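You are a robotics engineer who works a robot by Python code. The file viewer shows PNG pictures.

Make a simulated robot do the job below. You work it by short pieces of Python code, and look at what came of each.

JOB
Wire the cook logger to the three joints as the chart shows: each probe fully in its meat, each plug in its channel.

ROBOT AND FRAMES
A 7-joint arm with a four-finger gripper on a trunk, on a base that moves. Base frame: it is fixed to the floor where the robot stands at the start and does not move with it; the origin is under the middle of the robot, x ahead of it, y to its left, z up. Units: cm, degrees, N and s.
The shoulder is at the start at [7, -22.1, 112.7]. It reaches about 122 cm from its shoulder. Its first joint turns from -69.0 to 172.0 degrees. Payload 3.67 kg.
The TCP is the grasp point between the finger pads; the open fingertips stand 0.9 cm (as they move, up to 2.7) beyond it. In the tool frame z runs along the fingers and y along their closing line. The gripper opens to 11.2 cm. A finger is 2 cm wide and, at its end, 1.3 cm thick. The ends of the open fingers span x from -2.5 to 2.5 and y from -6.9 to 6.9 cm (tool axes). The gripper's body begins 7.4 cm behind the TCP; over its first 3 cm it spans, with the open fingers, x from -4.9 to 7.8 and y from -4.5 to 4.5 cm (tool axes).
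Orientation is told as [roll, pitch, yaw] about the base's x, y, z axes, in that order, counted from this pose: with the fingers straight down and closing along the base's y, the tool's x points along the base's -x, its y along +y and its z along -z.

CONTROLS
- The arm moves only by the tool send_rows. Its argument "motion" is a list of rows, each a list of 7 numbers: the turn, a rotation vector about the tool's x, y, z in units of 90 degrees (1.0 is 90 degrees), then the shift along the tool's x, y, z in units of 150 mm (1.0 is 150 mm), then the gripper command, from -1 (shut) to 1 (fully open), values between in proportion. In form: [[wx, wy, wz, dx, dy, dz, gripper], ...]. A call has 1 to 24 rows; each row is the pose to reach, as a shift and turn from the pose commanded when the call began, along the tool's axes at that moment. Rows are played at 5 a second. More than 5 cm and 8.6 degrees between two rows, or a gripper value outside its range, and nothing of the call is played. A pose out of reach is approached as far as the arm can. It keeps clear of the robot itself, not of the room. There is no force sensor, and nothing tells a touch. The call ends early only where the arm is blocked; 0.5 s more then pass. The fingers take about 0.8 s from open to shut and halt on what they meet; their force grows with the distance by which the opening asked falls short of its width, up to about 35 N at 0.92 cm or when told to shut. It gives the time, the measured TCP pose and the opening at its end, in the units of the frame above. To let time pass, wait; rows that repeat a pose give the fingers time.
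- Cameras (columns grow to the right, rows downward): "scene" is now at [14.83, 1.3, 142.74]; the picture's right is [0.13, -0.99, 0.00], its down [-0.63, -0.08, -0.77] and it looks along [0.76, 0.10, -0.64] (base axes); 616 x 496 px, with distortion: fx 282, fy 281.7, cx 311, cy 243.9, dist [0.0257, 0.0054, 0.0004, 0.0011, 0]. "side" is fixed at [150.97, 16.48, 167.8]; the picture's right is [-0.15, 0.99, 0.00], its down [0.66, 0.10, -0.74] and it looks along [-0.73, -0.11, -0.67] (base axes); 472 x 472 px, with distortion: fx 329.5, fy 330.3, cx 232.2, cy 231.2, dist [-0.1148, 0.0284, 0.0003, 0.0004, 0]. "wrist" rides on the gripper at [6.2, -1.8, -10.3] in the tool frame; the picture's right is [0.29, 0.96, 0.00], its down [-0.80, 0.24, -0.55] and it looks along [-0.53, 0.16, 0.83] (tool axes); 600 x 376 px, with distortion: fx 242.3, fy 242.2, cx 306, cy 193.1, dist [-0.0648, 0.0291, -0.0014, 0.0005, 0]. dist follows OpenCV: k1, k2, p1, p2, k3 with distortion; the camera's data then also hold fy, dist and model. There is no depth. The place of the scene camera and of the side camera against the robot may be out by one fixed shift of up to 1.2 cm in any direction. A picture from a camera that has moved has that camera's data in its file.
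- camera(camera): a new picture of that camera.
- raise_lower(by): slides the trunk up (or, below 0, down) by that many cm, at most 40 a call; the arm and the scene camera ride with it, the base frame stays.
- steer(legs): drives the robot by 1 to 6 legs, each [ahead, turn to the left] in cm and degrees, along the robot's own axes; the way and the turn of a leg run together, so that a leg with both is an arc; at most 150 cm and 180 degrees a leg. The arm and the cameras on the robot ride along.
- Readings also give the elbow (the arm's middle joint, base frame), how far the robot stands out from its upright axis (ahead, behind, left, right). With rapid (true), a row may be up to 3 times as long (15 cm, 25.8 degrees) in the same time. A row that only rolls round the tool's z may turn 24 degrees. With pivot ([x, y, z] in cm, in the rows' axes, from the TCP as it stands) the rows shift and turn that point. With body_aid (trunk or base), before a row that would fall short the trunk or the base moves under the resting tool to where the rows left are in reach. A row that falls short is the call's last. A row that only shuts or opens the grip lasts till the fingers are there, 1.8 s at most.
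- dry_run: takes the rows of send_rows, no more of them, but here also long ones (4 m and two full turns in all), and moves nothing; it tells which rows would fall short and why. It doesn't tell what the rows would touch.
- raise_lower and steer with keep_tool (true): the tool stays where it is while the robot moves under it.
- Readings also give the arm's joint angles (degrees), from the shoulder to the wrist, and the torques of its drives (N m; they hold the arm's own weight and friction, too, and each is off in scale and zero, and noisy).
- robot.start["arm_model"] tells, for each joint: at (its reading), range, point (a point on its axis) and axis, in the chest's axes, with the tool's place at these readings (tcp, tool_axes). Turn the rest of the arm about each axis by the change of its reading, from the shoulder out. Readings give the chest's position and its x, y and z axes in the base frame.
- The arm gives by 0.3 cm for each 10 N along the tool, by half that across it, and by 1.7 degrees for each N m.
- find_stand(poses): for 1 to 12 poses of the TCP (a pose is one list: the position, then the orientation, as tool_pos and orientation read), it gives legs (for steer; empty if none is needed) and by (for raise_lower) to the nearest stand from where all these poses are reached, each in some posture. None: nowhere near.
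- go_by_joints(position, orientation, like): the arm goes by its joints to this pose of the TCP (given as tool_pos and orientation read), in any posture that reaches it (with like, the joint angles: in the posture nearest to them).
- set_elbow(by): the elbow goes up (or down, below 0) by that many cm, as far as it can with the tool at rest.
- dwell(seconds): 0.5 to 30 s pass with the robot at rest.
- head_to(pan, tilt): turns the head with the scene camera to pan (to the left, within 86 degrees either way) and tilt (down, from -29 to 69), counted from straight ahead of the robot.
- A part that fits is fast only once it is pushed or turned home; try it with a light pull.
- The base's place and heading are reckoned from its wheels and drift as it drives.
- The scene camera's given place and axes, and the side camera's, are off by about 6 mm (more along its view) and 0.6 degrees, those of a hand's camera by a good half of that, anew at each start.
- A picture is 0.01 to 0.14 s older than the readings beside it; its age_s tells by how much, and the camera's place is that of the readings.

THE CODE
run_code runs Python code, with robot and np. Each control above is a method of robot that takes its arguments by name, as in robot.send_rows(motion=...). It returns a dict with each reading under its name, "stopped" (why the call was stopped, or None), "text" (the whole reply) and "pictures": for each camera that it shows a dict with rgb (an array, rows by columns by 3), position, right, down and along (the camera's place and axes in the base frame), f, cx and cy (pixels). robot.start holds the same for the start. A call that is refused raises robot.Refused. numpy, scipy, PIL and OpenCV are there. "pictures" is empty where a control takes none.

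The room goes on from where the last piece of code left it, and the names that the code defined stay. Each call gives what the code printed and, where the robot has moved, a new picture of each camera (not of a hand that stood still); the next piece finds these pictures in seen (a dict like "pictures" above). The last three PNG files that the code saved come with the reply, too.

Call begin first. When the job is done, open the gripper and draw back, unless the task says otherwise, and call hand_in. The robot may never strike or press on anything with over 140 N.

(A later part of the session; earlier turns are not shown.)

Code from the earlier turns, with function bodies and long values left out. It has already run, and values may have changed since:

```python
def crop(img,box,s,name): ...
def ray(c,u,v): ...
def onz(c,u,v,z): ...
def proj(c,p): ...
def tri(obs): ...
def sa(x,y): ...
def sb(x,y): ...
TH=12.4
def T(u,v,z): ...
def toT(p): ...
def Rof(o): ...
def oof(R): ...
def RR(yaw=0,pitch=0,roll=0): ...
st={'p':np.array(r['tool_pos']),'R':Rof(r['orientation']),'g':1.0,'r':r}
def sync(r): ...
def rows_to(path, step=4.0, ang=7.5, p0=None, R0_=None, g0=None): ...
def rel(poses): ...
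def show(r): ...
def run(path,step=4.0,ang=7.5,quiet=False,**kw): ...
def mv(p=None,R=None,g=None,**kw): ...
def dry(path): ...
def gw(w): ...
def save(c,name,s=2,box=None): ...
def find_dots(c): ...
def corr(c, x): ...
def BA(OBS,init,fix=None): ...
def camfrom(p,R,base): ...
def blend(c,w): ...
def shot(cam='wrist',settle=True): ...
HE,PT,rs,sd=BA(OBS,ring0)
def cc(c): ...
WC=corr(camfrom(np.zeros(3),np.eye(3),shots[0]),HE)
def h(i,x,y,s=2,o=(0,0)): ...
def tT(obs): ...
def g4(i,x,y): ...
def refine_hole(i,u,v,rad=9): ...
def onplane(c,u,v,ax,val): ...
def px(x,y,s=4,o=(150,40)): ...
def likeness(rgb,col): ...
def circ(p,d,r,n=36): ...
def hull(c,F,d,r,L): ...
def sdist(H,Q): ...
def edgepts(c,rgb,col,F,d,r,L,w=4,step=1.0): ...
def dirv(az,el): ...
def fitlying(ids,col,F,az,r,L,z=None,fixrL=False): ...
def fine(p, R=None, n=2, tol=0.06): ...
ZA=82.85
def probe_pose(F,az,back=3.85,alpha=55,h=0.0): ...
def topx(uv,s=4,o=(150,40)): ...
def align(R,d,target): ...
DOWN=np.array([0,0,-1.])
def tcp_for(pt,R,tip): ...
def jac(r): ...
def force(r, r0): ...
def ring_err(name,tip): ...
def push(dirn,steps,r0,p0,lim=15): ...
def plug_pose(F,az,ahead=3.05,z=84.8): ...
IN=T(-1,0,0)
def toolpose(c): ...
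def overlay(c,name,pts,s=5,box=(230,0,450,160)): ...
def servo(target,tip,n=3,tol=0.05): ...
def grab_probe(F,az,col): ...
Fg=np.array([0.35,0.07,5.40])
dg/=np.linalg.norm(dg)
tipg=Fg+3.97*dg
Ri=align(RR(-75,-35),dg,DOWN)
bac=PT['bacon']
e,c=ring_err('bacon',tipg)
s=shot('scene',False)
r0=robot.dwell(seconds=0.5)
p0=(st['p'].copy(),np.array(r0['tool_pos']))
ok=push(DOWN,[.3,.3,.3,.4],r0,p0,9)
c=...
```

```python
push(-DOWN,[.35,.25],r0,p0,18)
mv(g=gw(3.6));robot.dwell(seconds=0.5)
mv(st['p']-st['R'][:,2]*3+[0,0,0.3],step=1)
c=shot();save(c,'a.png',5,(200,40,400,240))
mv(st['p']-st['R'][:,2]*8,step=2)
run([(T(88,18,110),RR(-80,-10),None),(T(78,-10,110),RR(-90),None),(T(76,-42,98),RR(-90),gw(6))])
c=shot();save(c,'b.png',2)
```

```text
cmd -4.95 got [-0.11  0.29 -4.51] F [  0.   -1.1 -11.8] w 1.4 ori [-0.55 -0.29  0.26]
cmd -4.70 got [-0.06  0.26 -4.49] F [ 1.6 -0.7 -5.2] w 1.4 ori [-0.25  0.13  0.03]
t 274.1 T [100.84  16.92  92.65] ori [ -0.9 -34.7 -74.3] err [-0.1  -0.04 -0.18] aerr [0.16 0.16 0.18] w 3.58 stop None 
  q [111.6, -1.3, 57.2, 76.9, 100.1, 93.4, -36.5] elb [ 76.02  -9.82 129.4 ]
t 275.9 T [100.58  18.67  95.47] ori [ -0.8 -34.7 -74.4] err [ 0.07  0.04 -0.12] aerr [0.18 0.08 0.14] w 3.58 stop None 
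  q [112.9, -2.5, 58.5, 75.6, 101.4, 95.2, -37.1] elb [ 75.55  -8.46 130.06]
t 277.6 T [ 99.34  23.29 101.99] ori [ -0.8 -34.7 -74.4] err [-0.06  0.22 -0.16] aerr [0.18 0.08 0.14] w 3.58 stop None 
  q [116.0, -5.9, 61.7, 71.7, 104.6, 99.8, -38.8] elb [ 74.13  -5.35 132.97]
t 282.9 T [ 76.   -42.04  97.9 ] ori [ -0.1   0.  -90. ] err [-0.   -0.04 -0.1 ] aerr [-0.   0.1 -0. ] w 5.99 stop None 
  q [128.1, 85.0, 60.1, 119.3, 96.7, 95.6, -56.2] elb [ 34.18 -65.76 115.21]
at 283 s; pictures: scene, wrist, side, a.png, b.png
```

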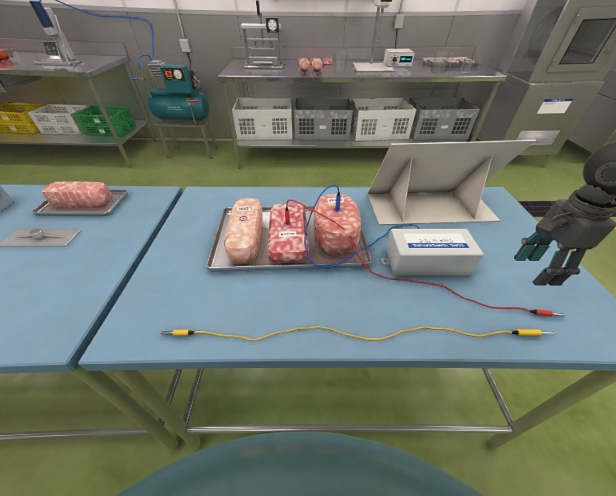

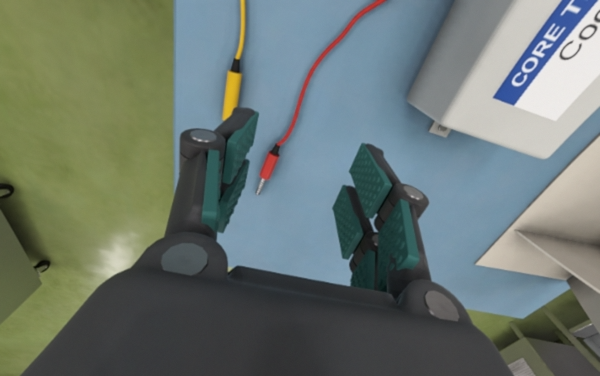

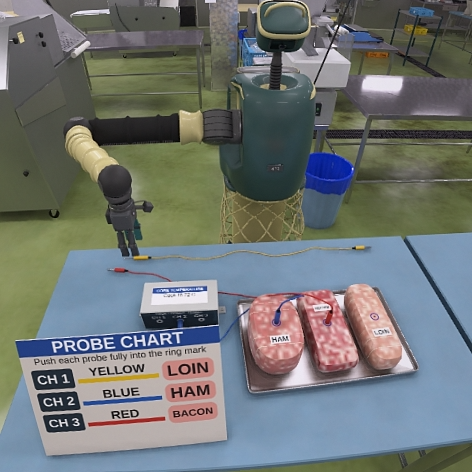

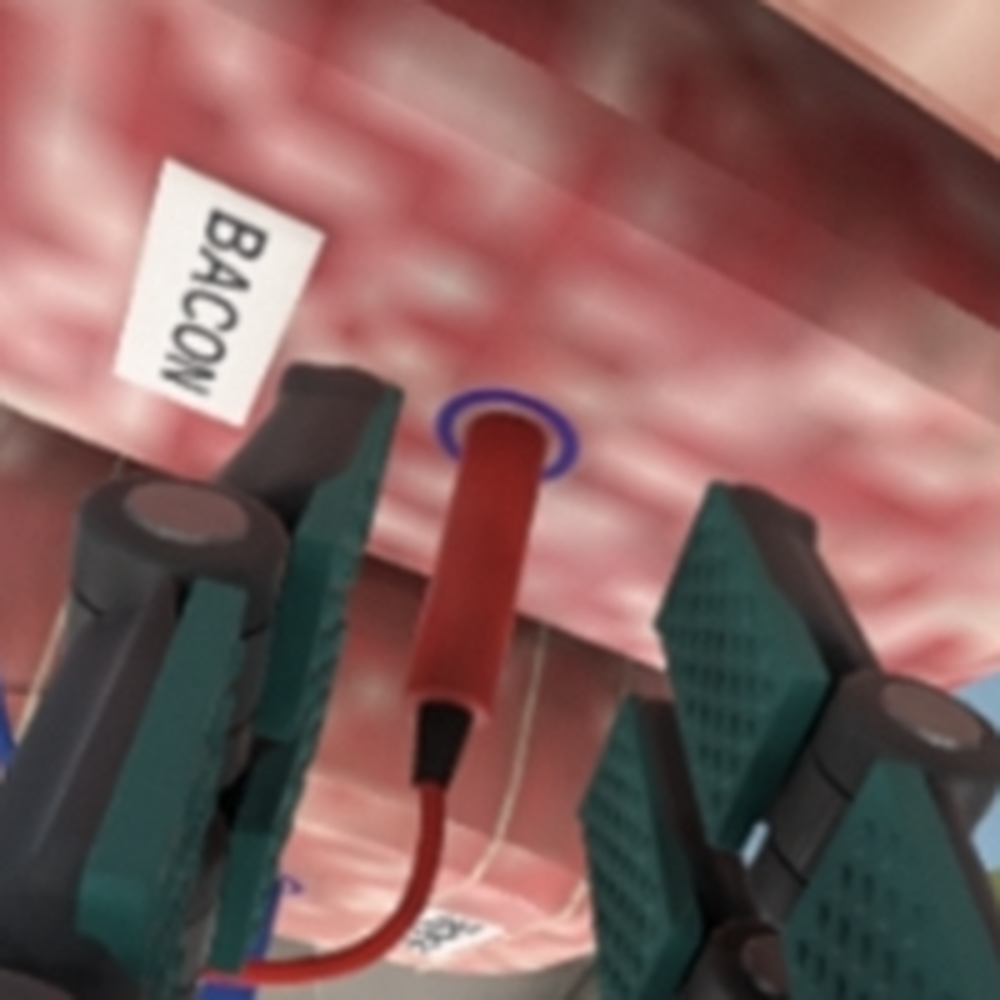

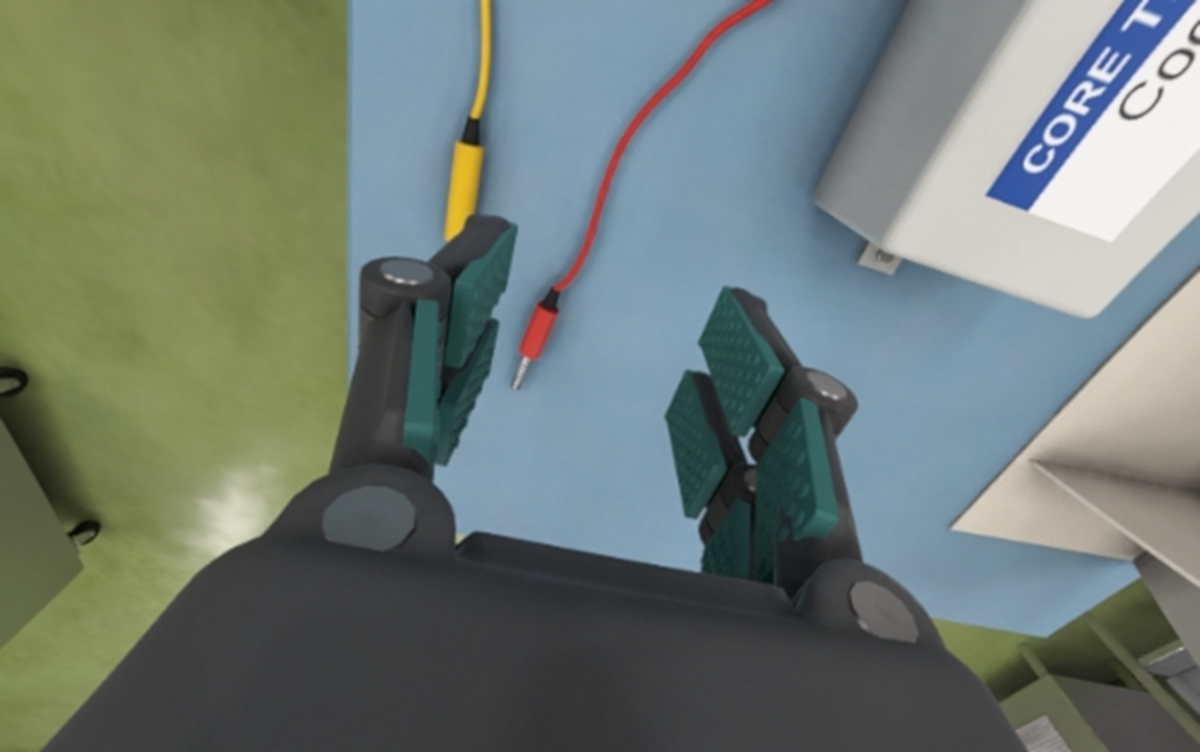

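```python
Fr=toT(onz(*h(c['id'],531,356),ZA));tp_=toT(onz(*h(c['id'],515,389),ZA));print(Fr,tp_,np.degrees(np.arctan2(*(tp_-Fr)[1::-1])))
mv(T(74,-44,112),RR(-90),gw(2.8))
q=st['r']['joint angles']
like=q[:4]+[q[4]-180,-q[5],-44]
try:
    r=robot.go_by_joints(position=list(map(float,T(74,-44,112))),orientation=[0,0,78+TH],like=like)
    print(r['text']);sync(r);st['p']=T(74,-44,112);st['R']=RR(78);show(r)
except robot.Refused as e: print('refused',e)
```

```text
[ 73.93 -51.23  82.85] [ 73.43 -53.95  82.85] -100.41264467996496
t 284.8 T [ 73.85 -44.03 111.79] ori [ -0.1   0.1 -90. ] err [-0.15 -0.03 -0.21] aerr [0.1 0.1 0. ] w 2.77 stop None 
  q [137.6, 83.9, 66.2, 115.3, 104.8, 109.2, -57.2] elb [ 34.16 -65.22 117.2 ]
time_s: 291.9
tool_pos: [81.7, -27.0, 112.14]
orientation: [0.2, -0.2, 90.6]
grip_width: 2.77
joint angles: [138.5, 83.5, 65.4, 114.9, -74.7, -109.2, -45.4]
joint torques: [18.87, -28.04, 16.8, -2.16, -0.04, 0.1, -0.11]
elbow: [47.33, -56.23, 117.54]
trunk travel left (down, up): [-56.7, 27.3]
robot x, y, heading: [18.1, 12.38, 12.3]
stands out: [60.3, 28.0, 30.0, 81.8]
chest position: [17.94, 12.14, 111.68]
chest axes: [[0.9768, 0.2143, -0.0005], [-0.2143, 0.9768, 0.0005], [0.0006, -0.0004, 1.0]]
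head pan, tilt: [0.0, 42.0]
t 291.9 T [ 74.   -43.91 112.14] ori [ 0.2 -0.2 78.2] err [-0.    0.09  0.14] aerr [0.24 0.15 0.2 ] w 2.77 stop None 
  q [138.5, 83.5, 65.4, 114.9, -74.7, -109.2, -45.4] elb [ 34.15 -65.08 117.54]
at 292 s; pictures: scene, wrist, side
```

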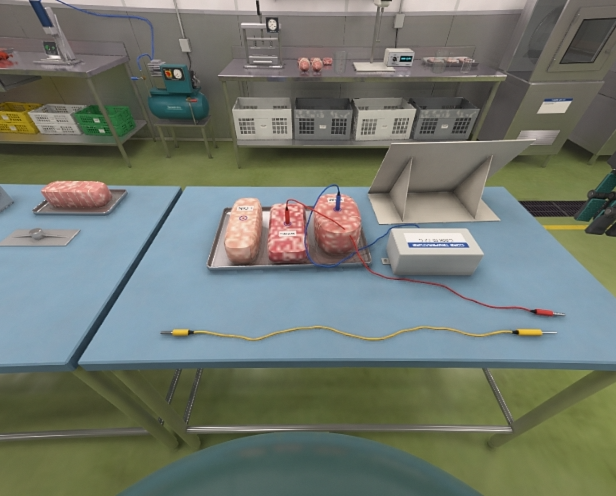

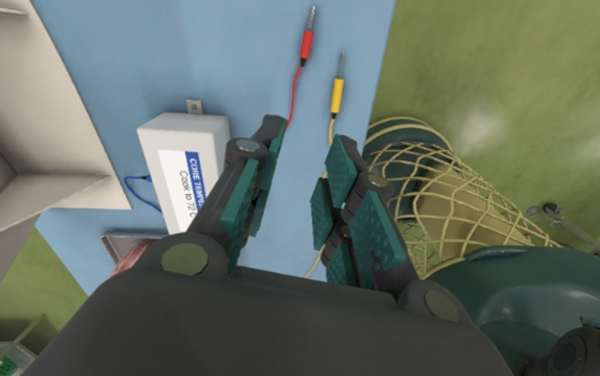

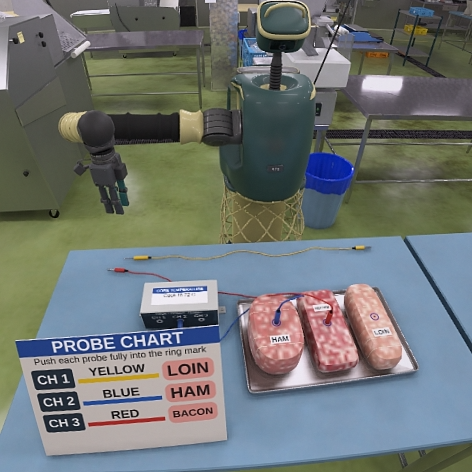

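```python
p,R=plug_pose([73.93,-51.3],-100.4)
mv(p+[0,0,8],R);c=shot();a=c['id']
mv(p+[0,0,3.5],R,step=2);c=shot();save(c,'a.png',4,(150,0,450,260))
Fp,_,_=res=fitlying([a,a+1],'red',[73.93,-51.3,ZA],-100.4,.68,3.35,z=ZA);print(res)
print(fitlying([a,a+1],'yellow',[68.67,-45.35,ZA],-89.5,.68,5,z=ZA))
```

```text
t 293.4 T [ 74.41 -48.38  92.82] ori [ 0.  -0.1 79.5] err [-0.07 -0.08  0.02] aerr [ 0.1  -0.02 -0.1 ] w 2.77 stop None 
  q [129.8, 91.2, 54.6, 117.1, -88.7, -94.2, -53.4] elb [ 30.   -66.05 111.43]
t 294.9 T [ 74.53 -48.3   88.16] ori [ 0.  -0.1 79.5] err [ 0.05 -0.   -0.14] aerr [ 0.1  -0.02 -0.1 ] w 2.77 stop None 
  q [127.3, 91.2, 51.6, 117.1, -91.1, -89.4, -53.3] elb [ 29.95 -65.99 111.02]
(array([ 73.64, -51.03,  82.85, -97.83,   0.66,   3.27]), 0.7020696940141484, [111, 135])
(array([ 68.43, -45.39,  82.85, -87.88,   0.81,   5.3 ]), 1.034036618113794, [60, 15])
at 295 s; pictures: scene, wrist, side, a.png
```

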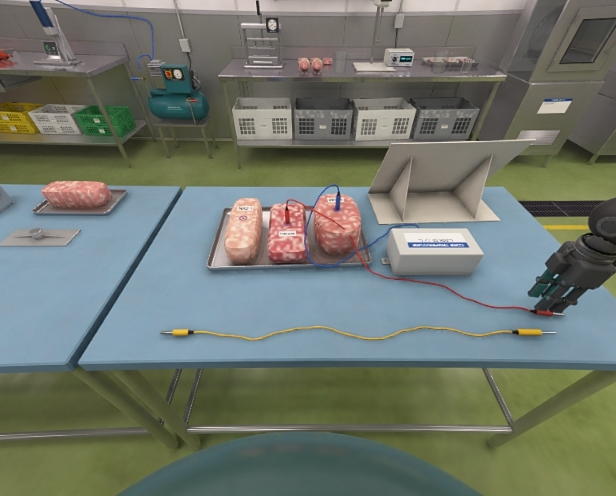

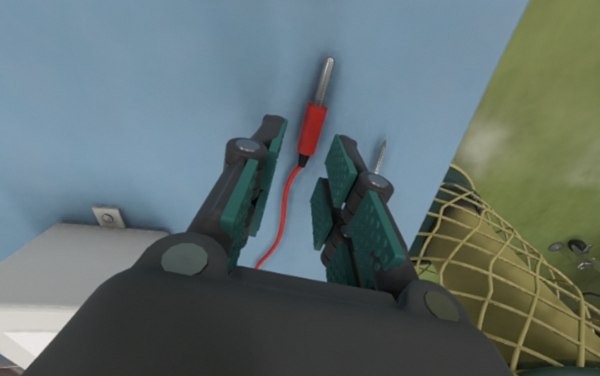

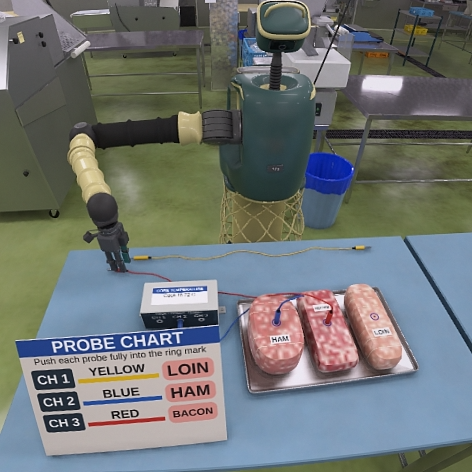

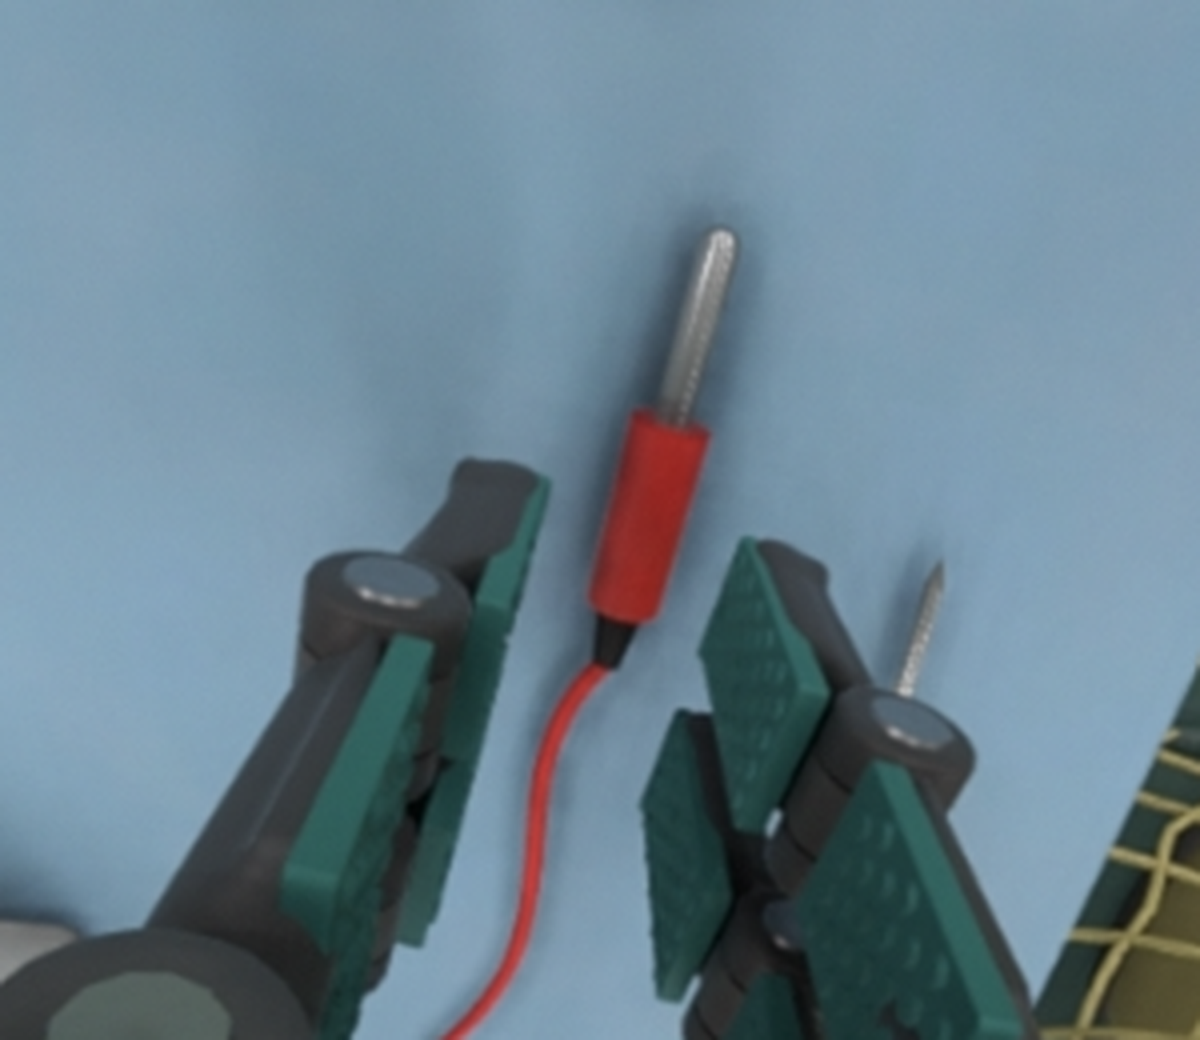

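```python
i=c['id']
print('yellow tip',toT(onz(*h(i,941,561,4,(150,0)),ZA)))
t1=toT(onz(*h(i,724,228,4,(150,0)),ZA));t2=toT(onz(*h(i,606,662,4,(150,0)),ZA));az=np.degrees(np.arctan2(*(t1-t2)[1::-1]));print(t1,t2,az)
def grab_plug(F,az,col):
    p,R=plug_pose(F,az)
    mv(p+[0,0,1.0],R,step=1.5,quiet=True);mv(p+[0,0,0.15],step=.5,quiet=True);r=fine(p);show(r)
    c=shot();print(fitlying([c['id']],col,[F[0],F[1],ZA],az,.68,3.35,z=ZA,fixrL=True))
    mv(g=gw(1.8),quiet=True);mv(g=gw(0.3))
    c=shot();pp,RRr=toolpose(c);print('tcp',toT(pp),toT(c['tp']))
    Fg=RRr.T@(T(F[0],F[1],ZA)-pp);dg=RRr.T@dirv(az,0);print(Fg,dg)
    mv(st['p']+[0,0,2],step=0.7)
    c=shot();save(c,'b.png',5,(200,30,420,250))
    print([topx(proj(WC,Fg+k*dg),5,(200,30)) for k in(3,0,-3.35)])
    return Fg,dg
F=t1-(t1-t2)/np.linalg.norm(t1-t2)*3.0;print(F)
Fg,dg=grab_plug(F,az,'red')
```

```text
yellow tip [ 68.49 -49.29  82.85]
[ 73.21 -54.03  82.85] [ 74.23 -46.61  82.85] -97.82831003671043
[ 73.61 -51.06  82.85]
t 298.9 T [ 73.99 -47.97  84.74] ori [ 0.   0.  82.4] err [-0.09  0.17  0.01] aerr [0.   0.   0.23] w 2.77 stop None 
  q [125.5, 91.5, 49.4, 117.5, -93.1, -85.9, -55.9] elb [ 29.64 -66.09 110.76]
(array([ 73.68, -51.01,  82.85, -97.25,   0.65,   3.35]), 0.7755933430891769, [165])
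t 300.6 T [ 74.15 -48.14  84.8 ] ori [ 0.1 -0.1 82.4] err [ 0.07 -0.    0.07] aerr [0.11 0.09 0.23] w 1.42 stop None 
  q [125.5, 91.5, 49.4, 117.4, -93.0, -85.8, -56.0] elb [ 29.64 -66.09 110.76]
tcp [ 74.16 -48.07  84.78] [ 74.15 -48.14  84.8 ]
[3.04 0.14 1.93] [ 1.  0. -0.]
t 302.1 T [ 73.95 -48.15  86.83] ori [ 0.1 -0.1 82.4] err [-0.13 -0.02  0.1 ] aerr [0.11 0.09 0.23] w 1.42 stop None 
  q [126.8, 91.8, 50.7, 117.7, -92.0, -88.2, -56.0] elb [ 29.66 -66.07 110.46]
[array([690.19, 154.64]), array([589.7 , 454.09]), array([501.68, 717.44])]
at 303 s; pictures: scene, wrist, side, b.png
```

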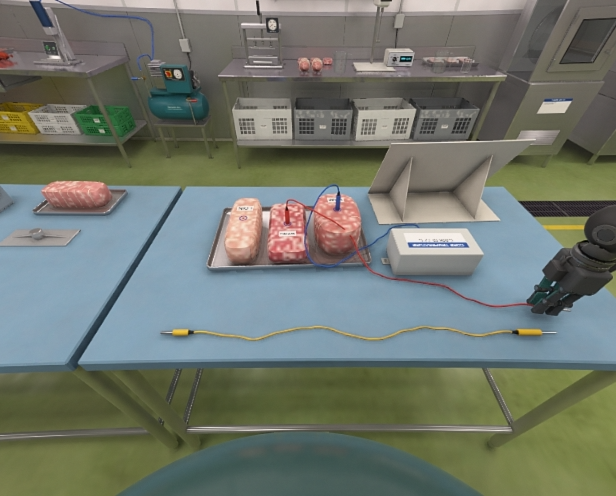

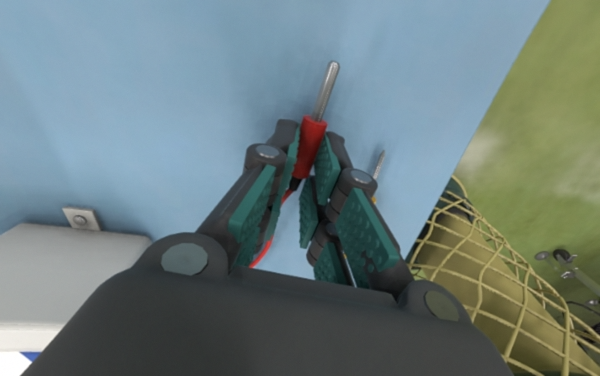

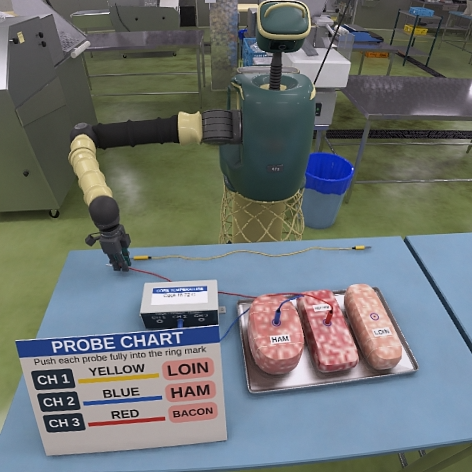

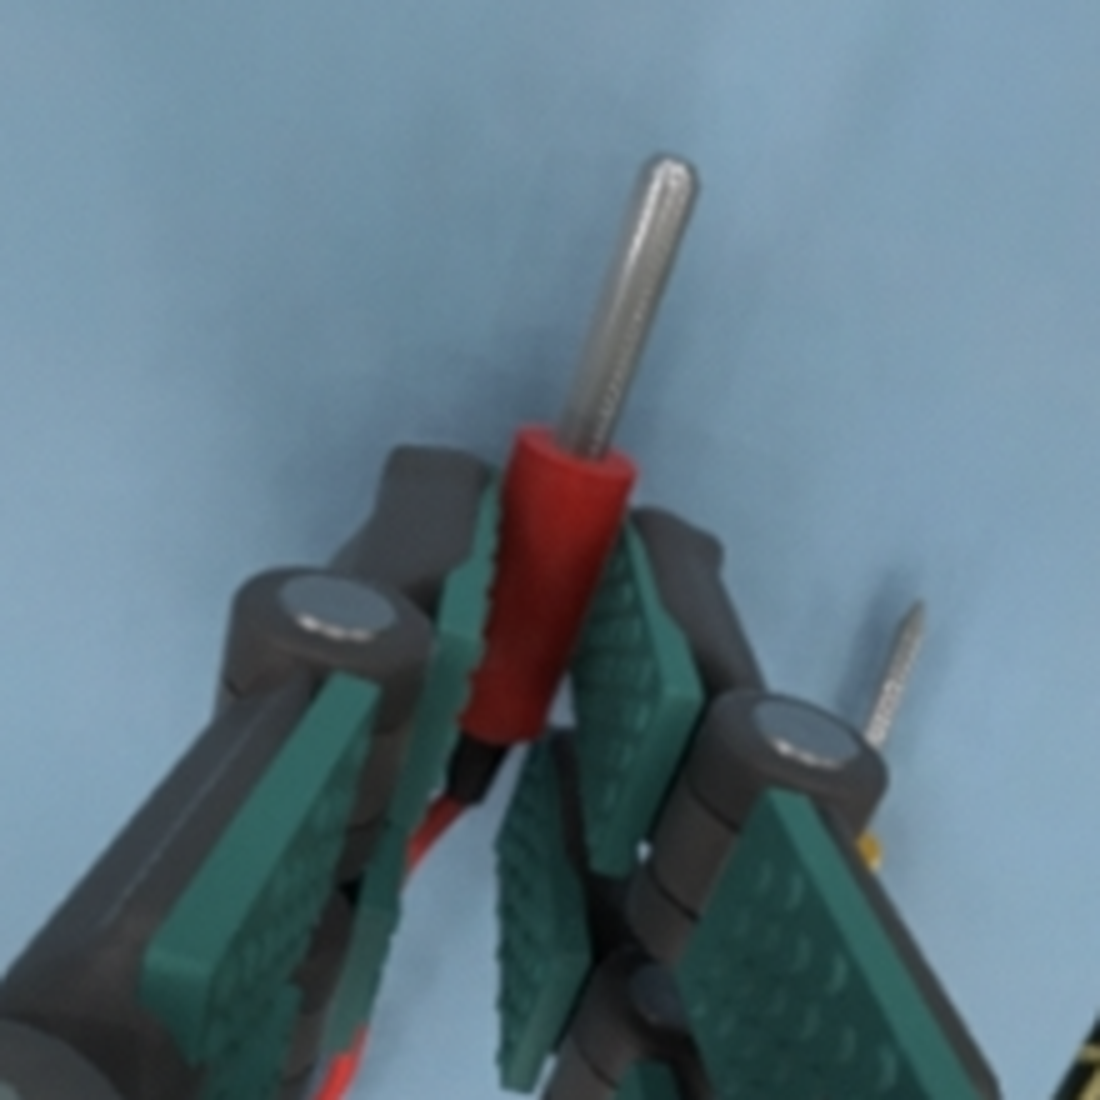

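```python
Fg=np.array([3.01,0.015,1.94]);dg=np.array([1,0.002,0.]);dg/=np.linalg.norm(dg);tipg=Fg+3*dg;print(topx(proj(WC,tipg),5,(200,30)))
robot.head_to(pan=-10,tilt=42)
run([(T(75,-42,96),RR(75),None),(T(77,-28,106),RR(45),None),(T(80,-14,108),RR(15),None)],step=2.5,ang=5)
s=shot('scene');save(s,'a.png',4,(160,130,480,360))
```

```text
[675.77 153.59]
t 307.9 T [ 79.95 -14.1  107.87] ori [-0.2 -0.1 14.9] err [-0.05 -0.1  -0.13] aerr [-0.17 -0.15 -0.1 ] w 1.42 stop None 
  q [133.3, 52.7, 60.5, 120.8, -65.4, -83.6, 44.9] elb [ 53.   -53.41 134.  ]
at 309 s; pictures: scene, wrist, side, a.png
```

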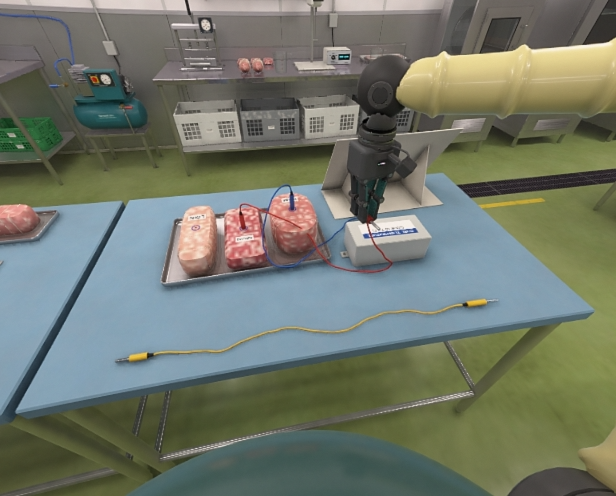

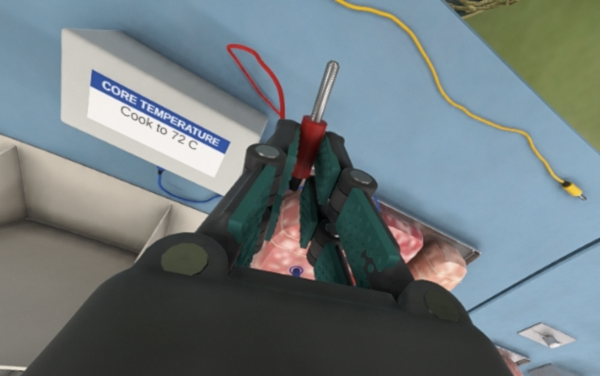

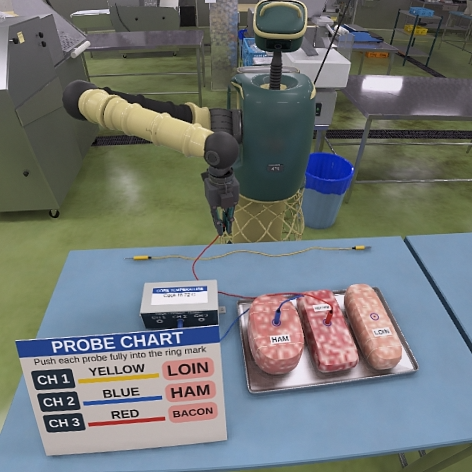

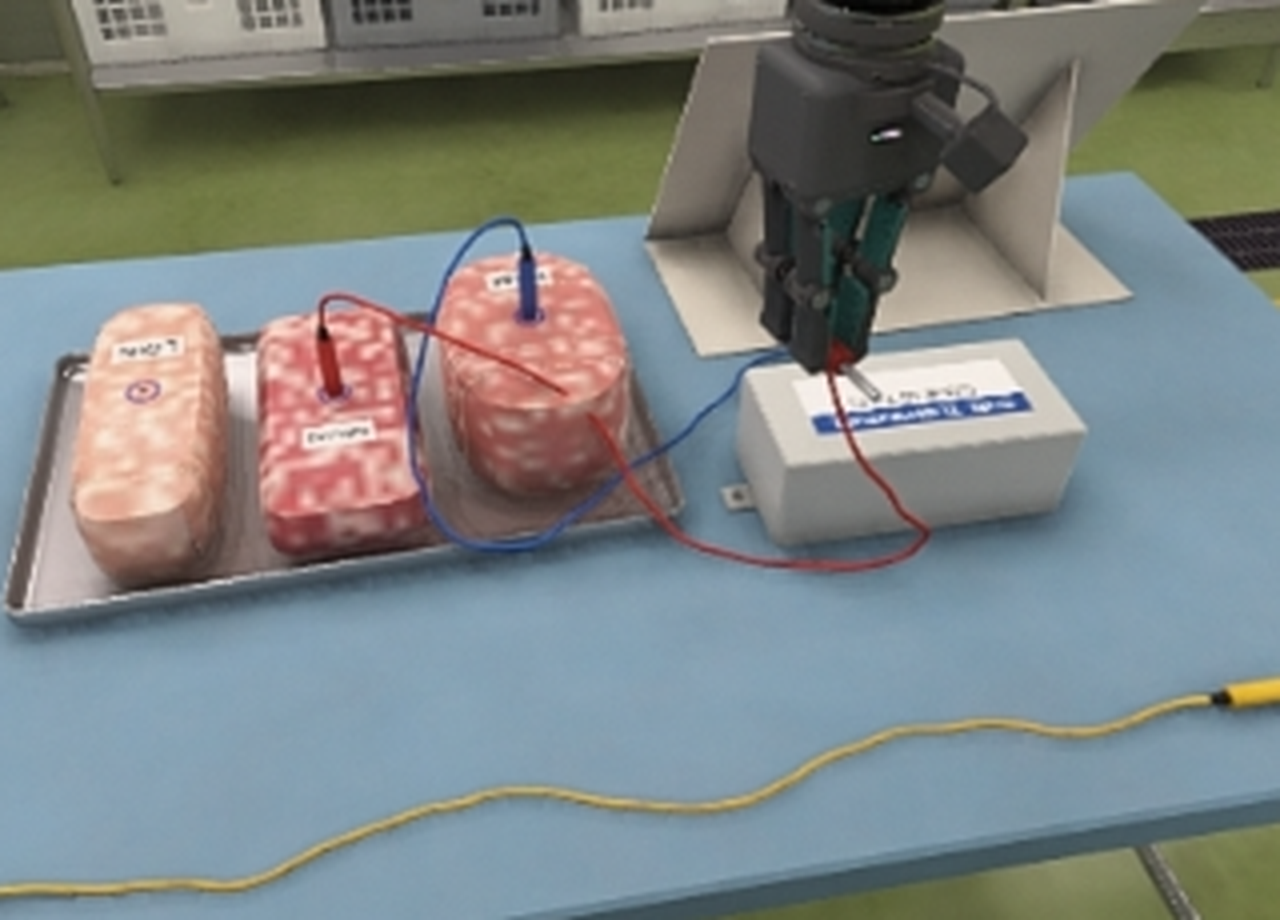

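```python
run([(T(79,2,112),RR(5),None),(T(88,-5,113),RR(0),None),(T(102,-10,112),RR(0),None)],step=2,ang=5)
s=shot('scene');save(s,'a.png',4,(160,110,480,340))
```

```text
t 313.6 T [101.97 -10.2  112.02] ori [ 0.3 -0.3  0. ] err [-0.03 -0.2   0.02] aerr [ 0.3 -0.3  0. ] w 1.42 stop None 
  q [125.2, 34.2, 61.0, 86.0, -61.0, -85.2, 43.1] elb [ 64.61 -40.59 136.36]
at 315 s; pictures: scene, wrist, side, a.png
```

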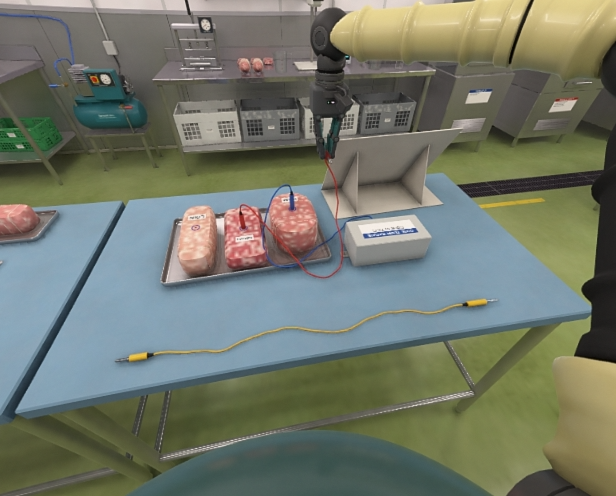

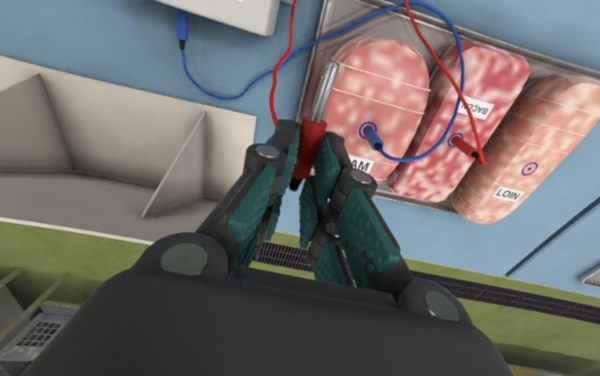

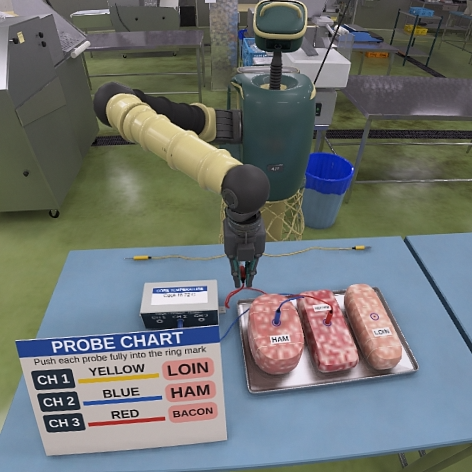

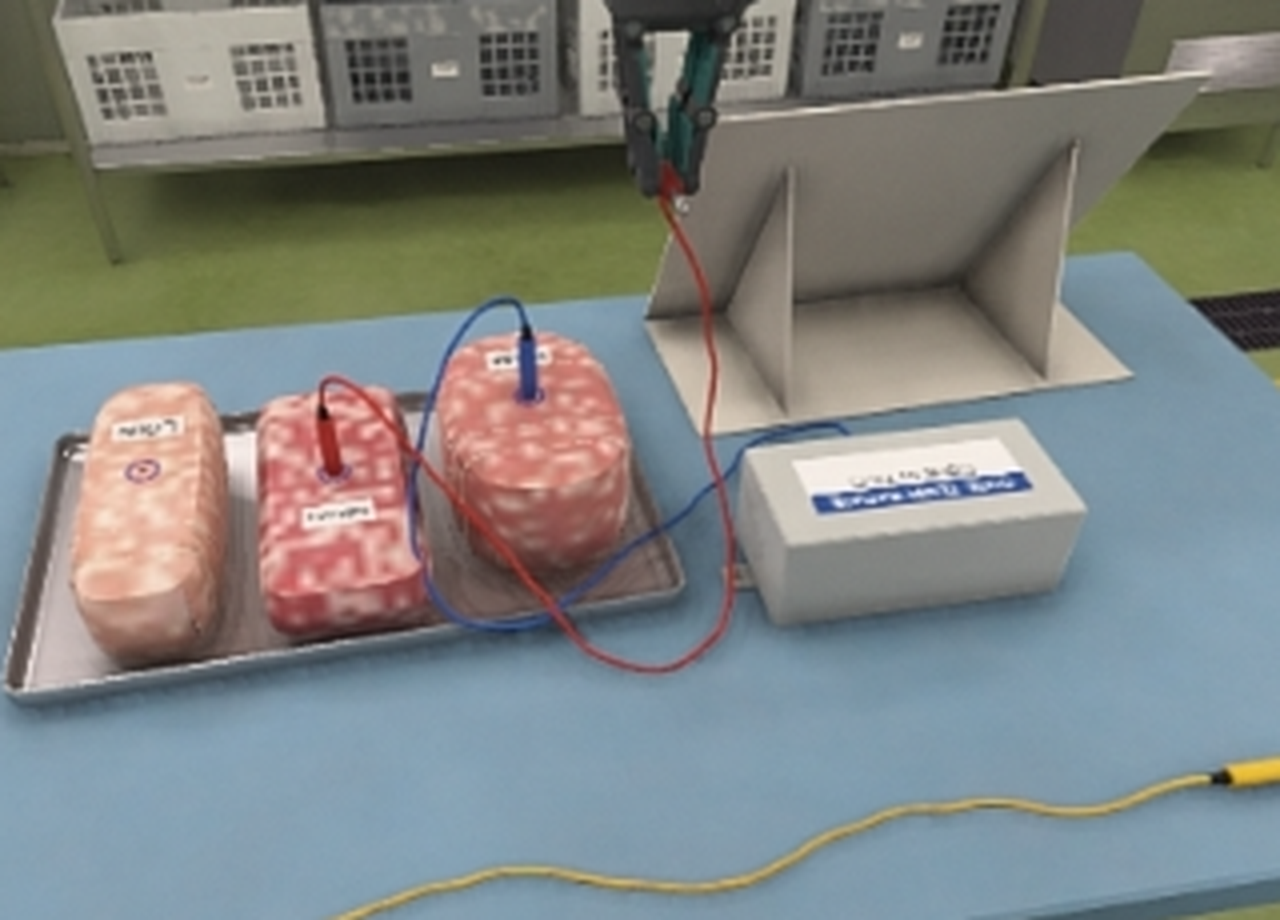

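```python
run([(T(104,-13,101),RR(10),None),(T(104.5,-17,94),RR(10),None)],step=1.5,ang=5)
s=shot('scene');save(s,'a.png',5,(220,130,460,310))
c=shot('wrist',False);save(c,'b.png',2)
```

```text
t 318.3 T [104.26 -16.95  94.07] ori [ 0.1 -0.1 10. ] err [-0.24  0.05  0.07] aerr [ 0.12 -0.08  0.  ] w 1.42 stop None 
  q [114.2, 39.1, 57.3, 87.4, -70.1, -74.9, 30.4] elb [ 66.79 -44.25 127.83]
at 319 s; pictures: scene, wrist, side, a.png, b.png
```

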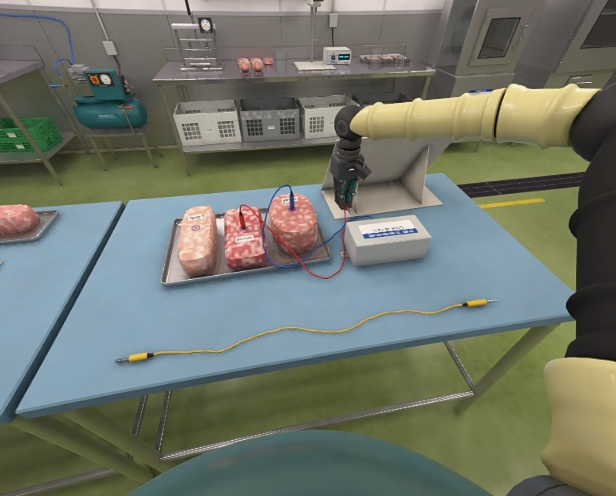

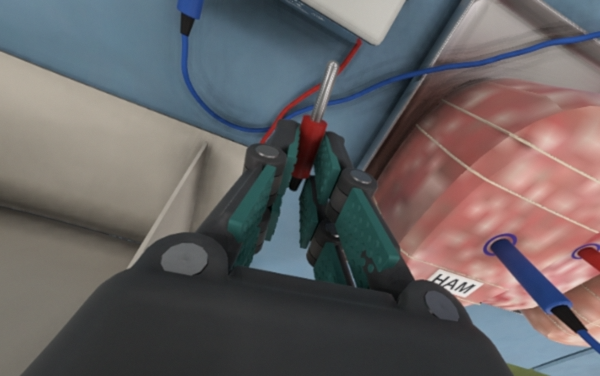

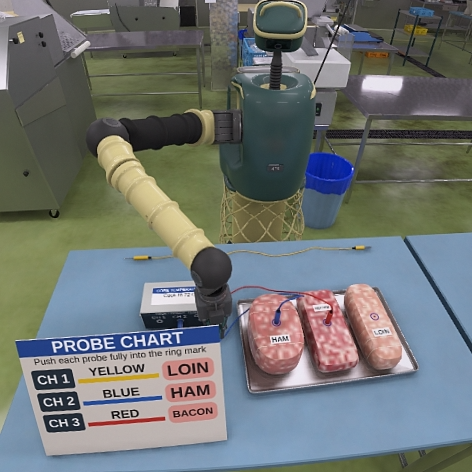

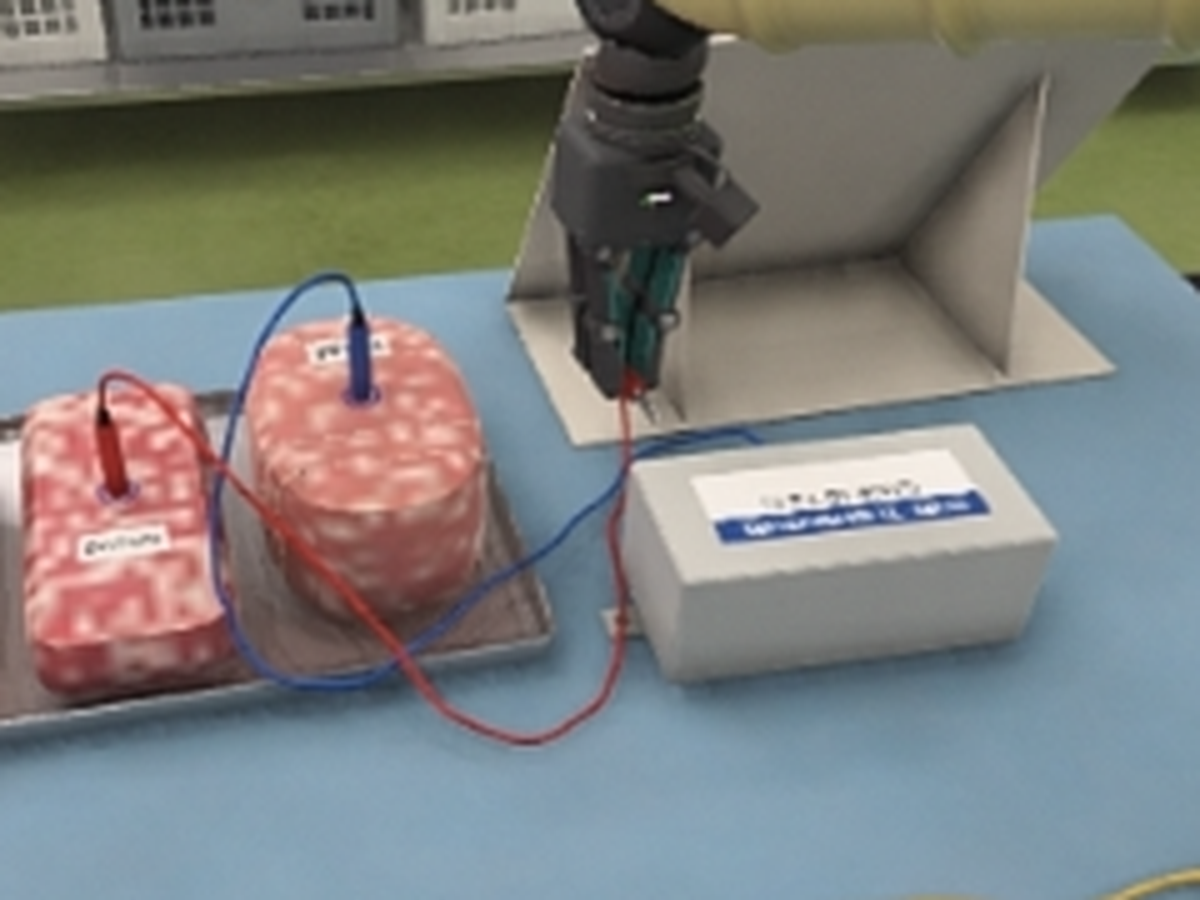

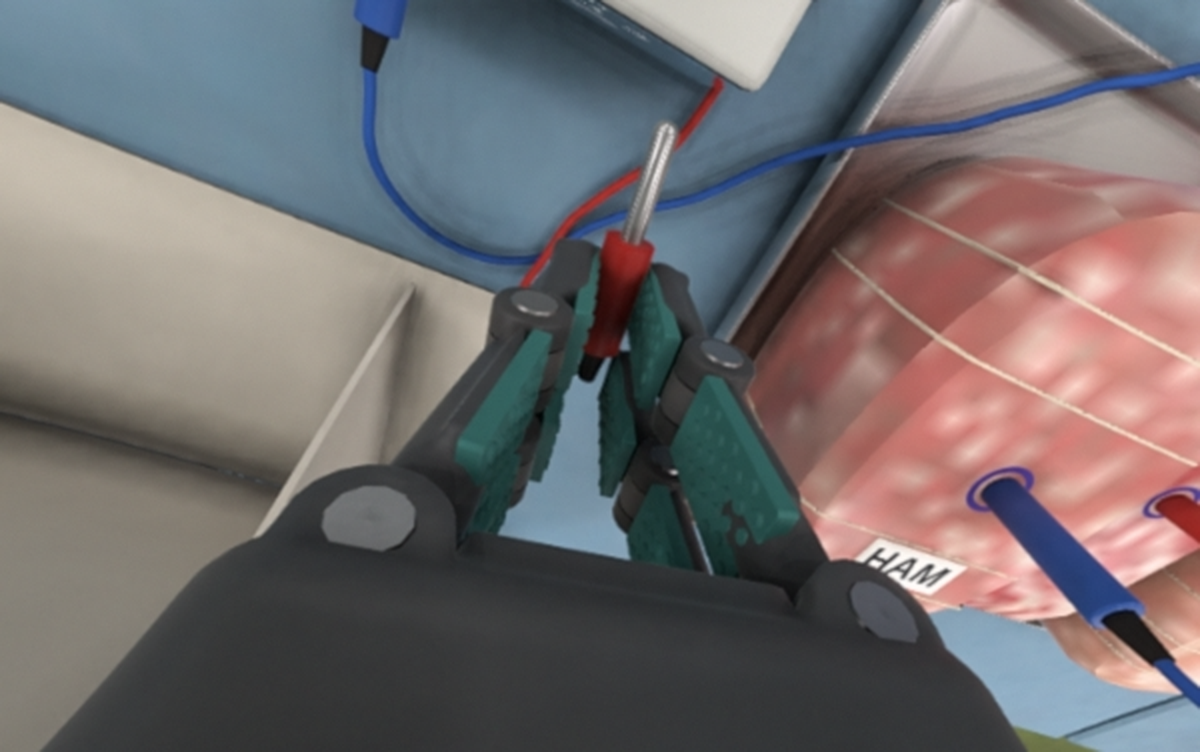

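```python
SK={'ch3':T(97.03,-20.96,86.12),'ch2':T(97.04,-26.95,86.12),'ch1':T(97.05,-32.95,86.12)}
Ri=align(RR(0),dg,IN)
run([(T(105,-22,92),Ri,None),(T(105.3,-21.5,89.5),Ri,None)],step=1.0)
c=shot();a=c['id']
mv(SK['ch3']-IN*2.2-Ri@tipg+[0,0,.1],Ri,step=0.7)
c=shot()
print('blue plug',fitlying([a,a+1],'blue',[97.04,-26.95,86.12],180,.68,3.35,z=86.12,fixrL=True))
overlay(c,'a.png',[circ(SK[k],IN,0.85,12) for k in SK]+[circ(SK['ch2']-IN*3.35,IN,0.7,24)],3,(50,0,560,260))
```

```text
t 321.0 T [105.3  -21.47  89.49] ori [0.1 0.2 0.5] err [-0.    0.03 -0.01] aerr [0.1  0.2  0.39] w 1.42 stop None 
  q [111.9, 41.0, 55.0, 85.2, -70.9, -72.1, 35.6] elb [ 65.92 -46.07 125.43]
t 322.5 T [105.2  -20.9   88.12] ori [0.1 0.2 0.5] err [-0.04  0.07 -0.04] aerr [0.1  0.2  0.39] w 1.42 stop None 
  q [111.2, 40.4, 54.5, 85.4, -71.1, -70.9, 36.2] elb [ 66.62 -45.6  124.6 ]
blue plug (array([ 97.05, -26.95,  86.12, 180.83,   0.68,   3.35]), 0.6408382784336937, [125, 126])
at 323 s; pictures: scene, wrist, side, a.png
```

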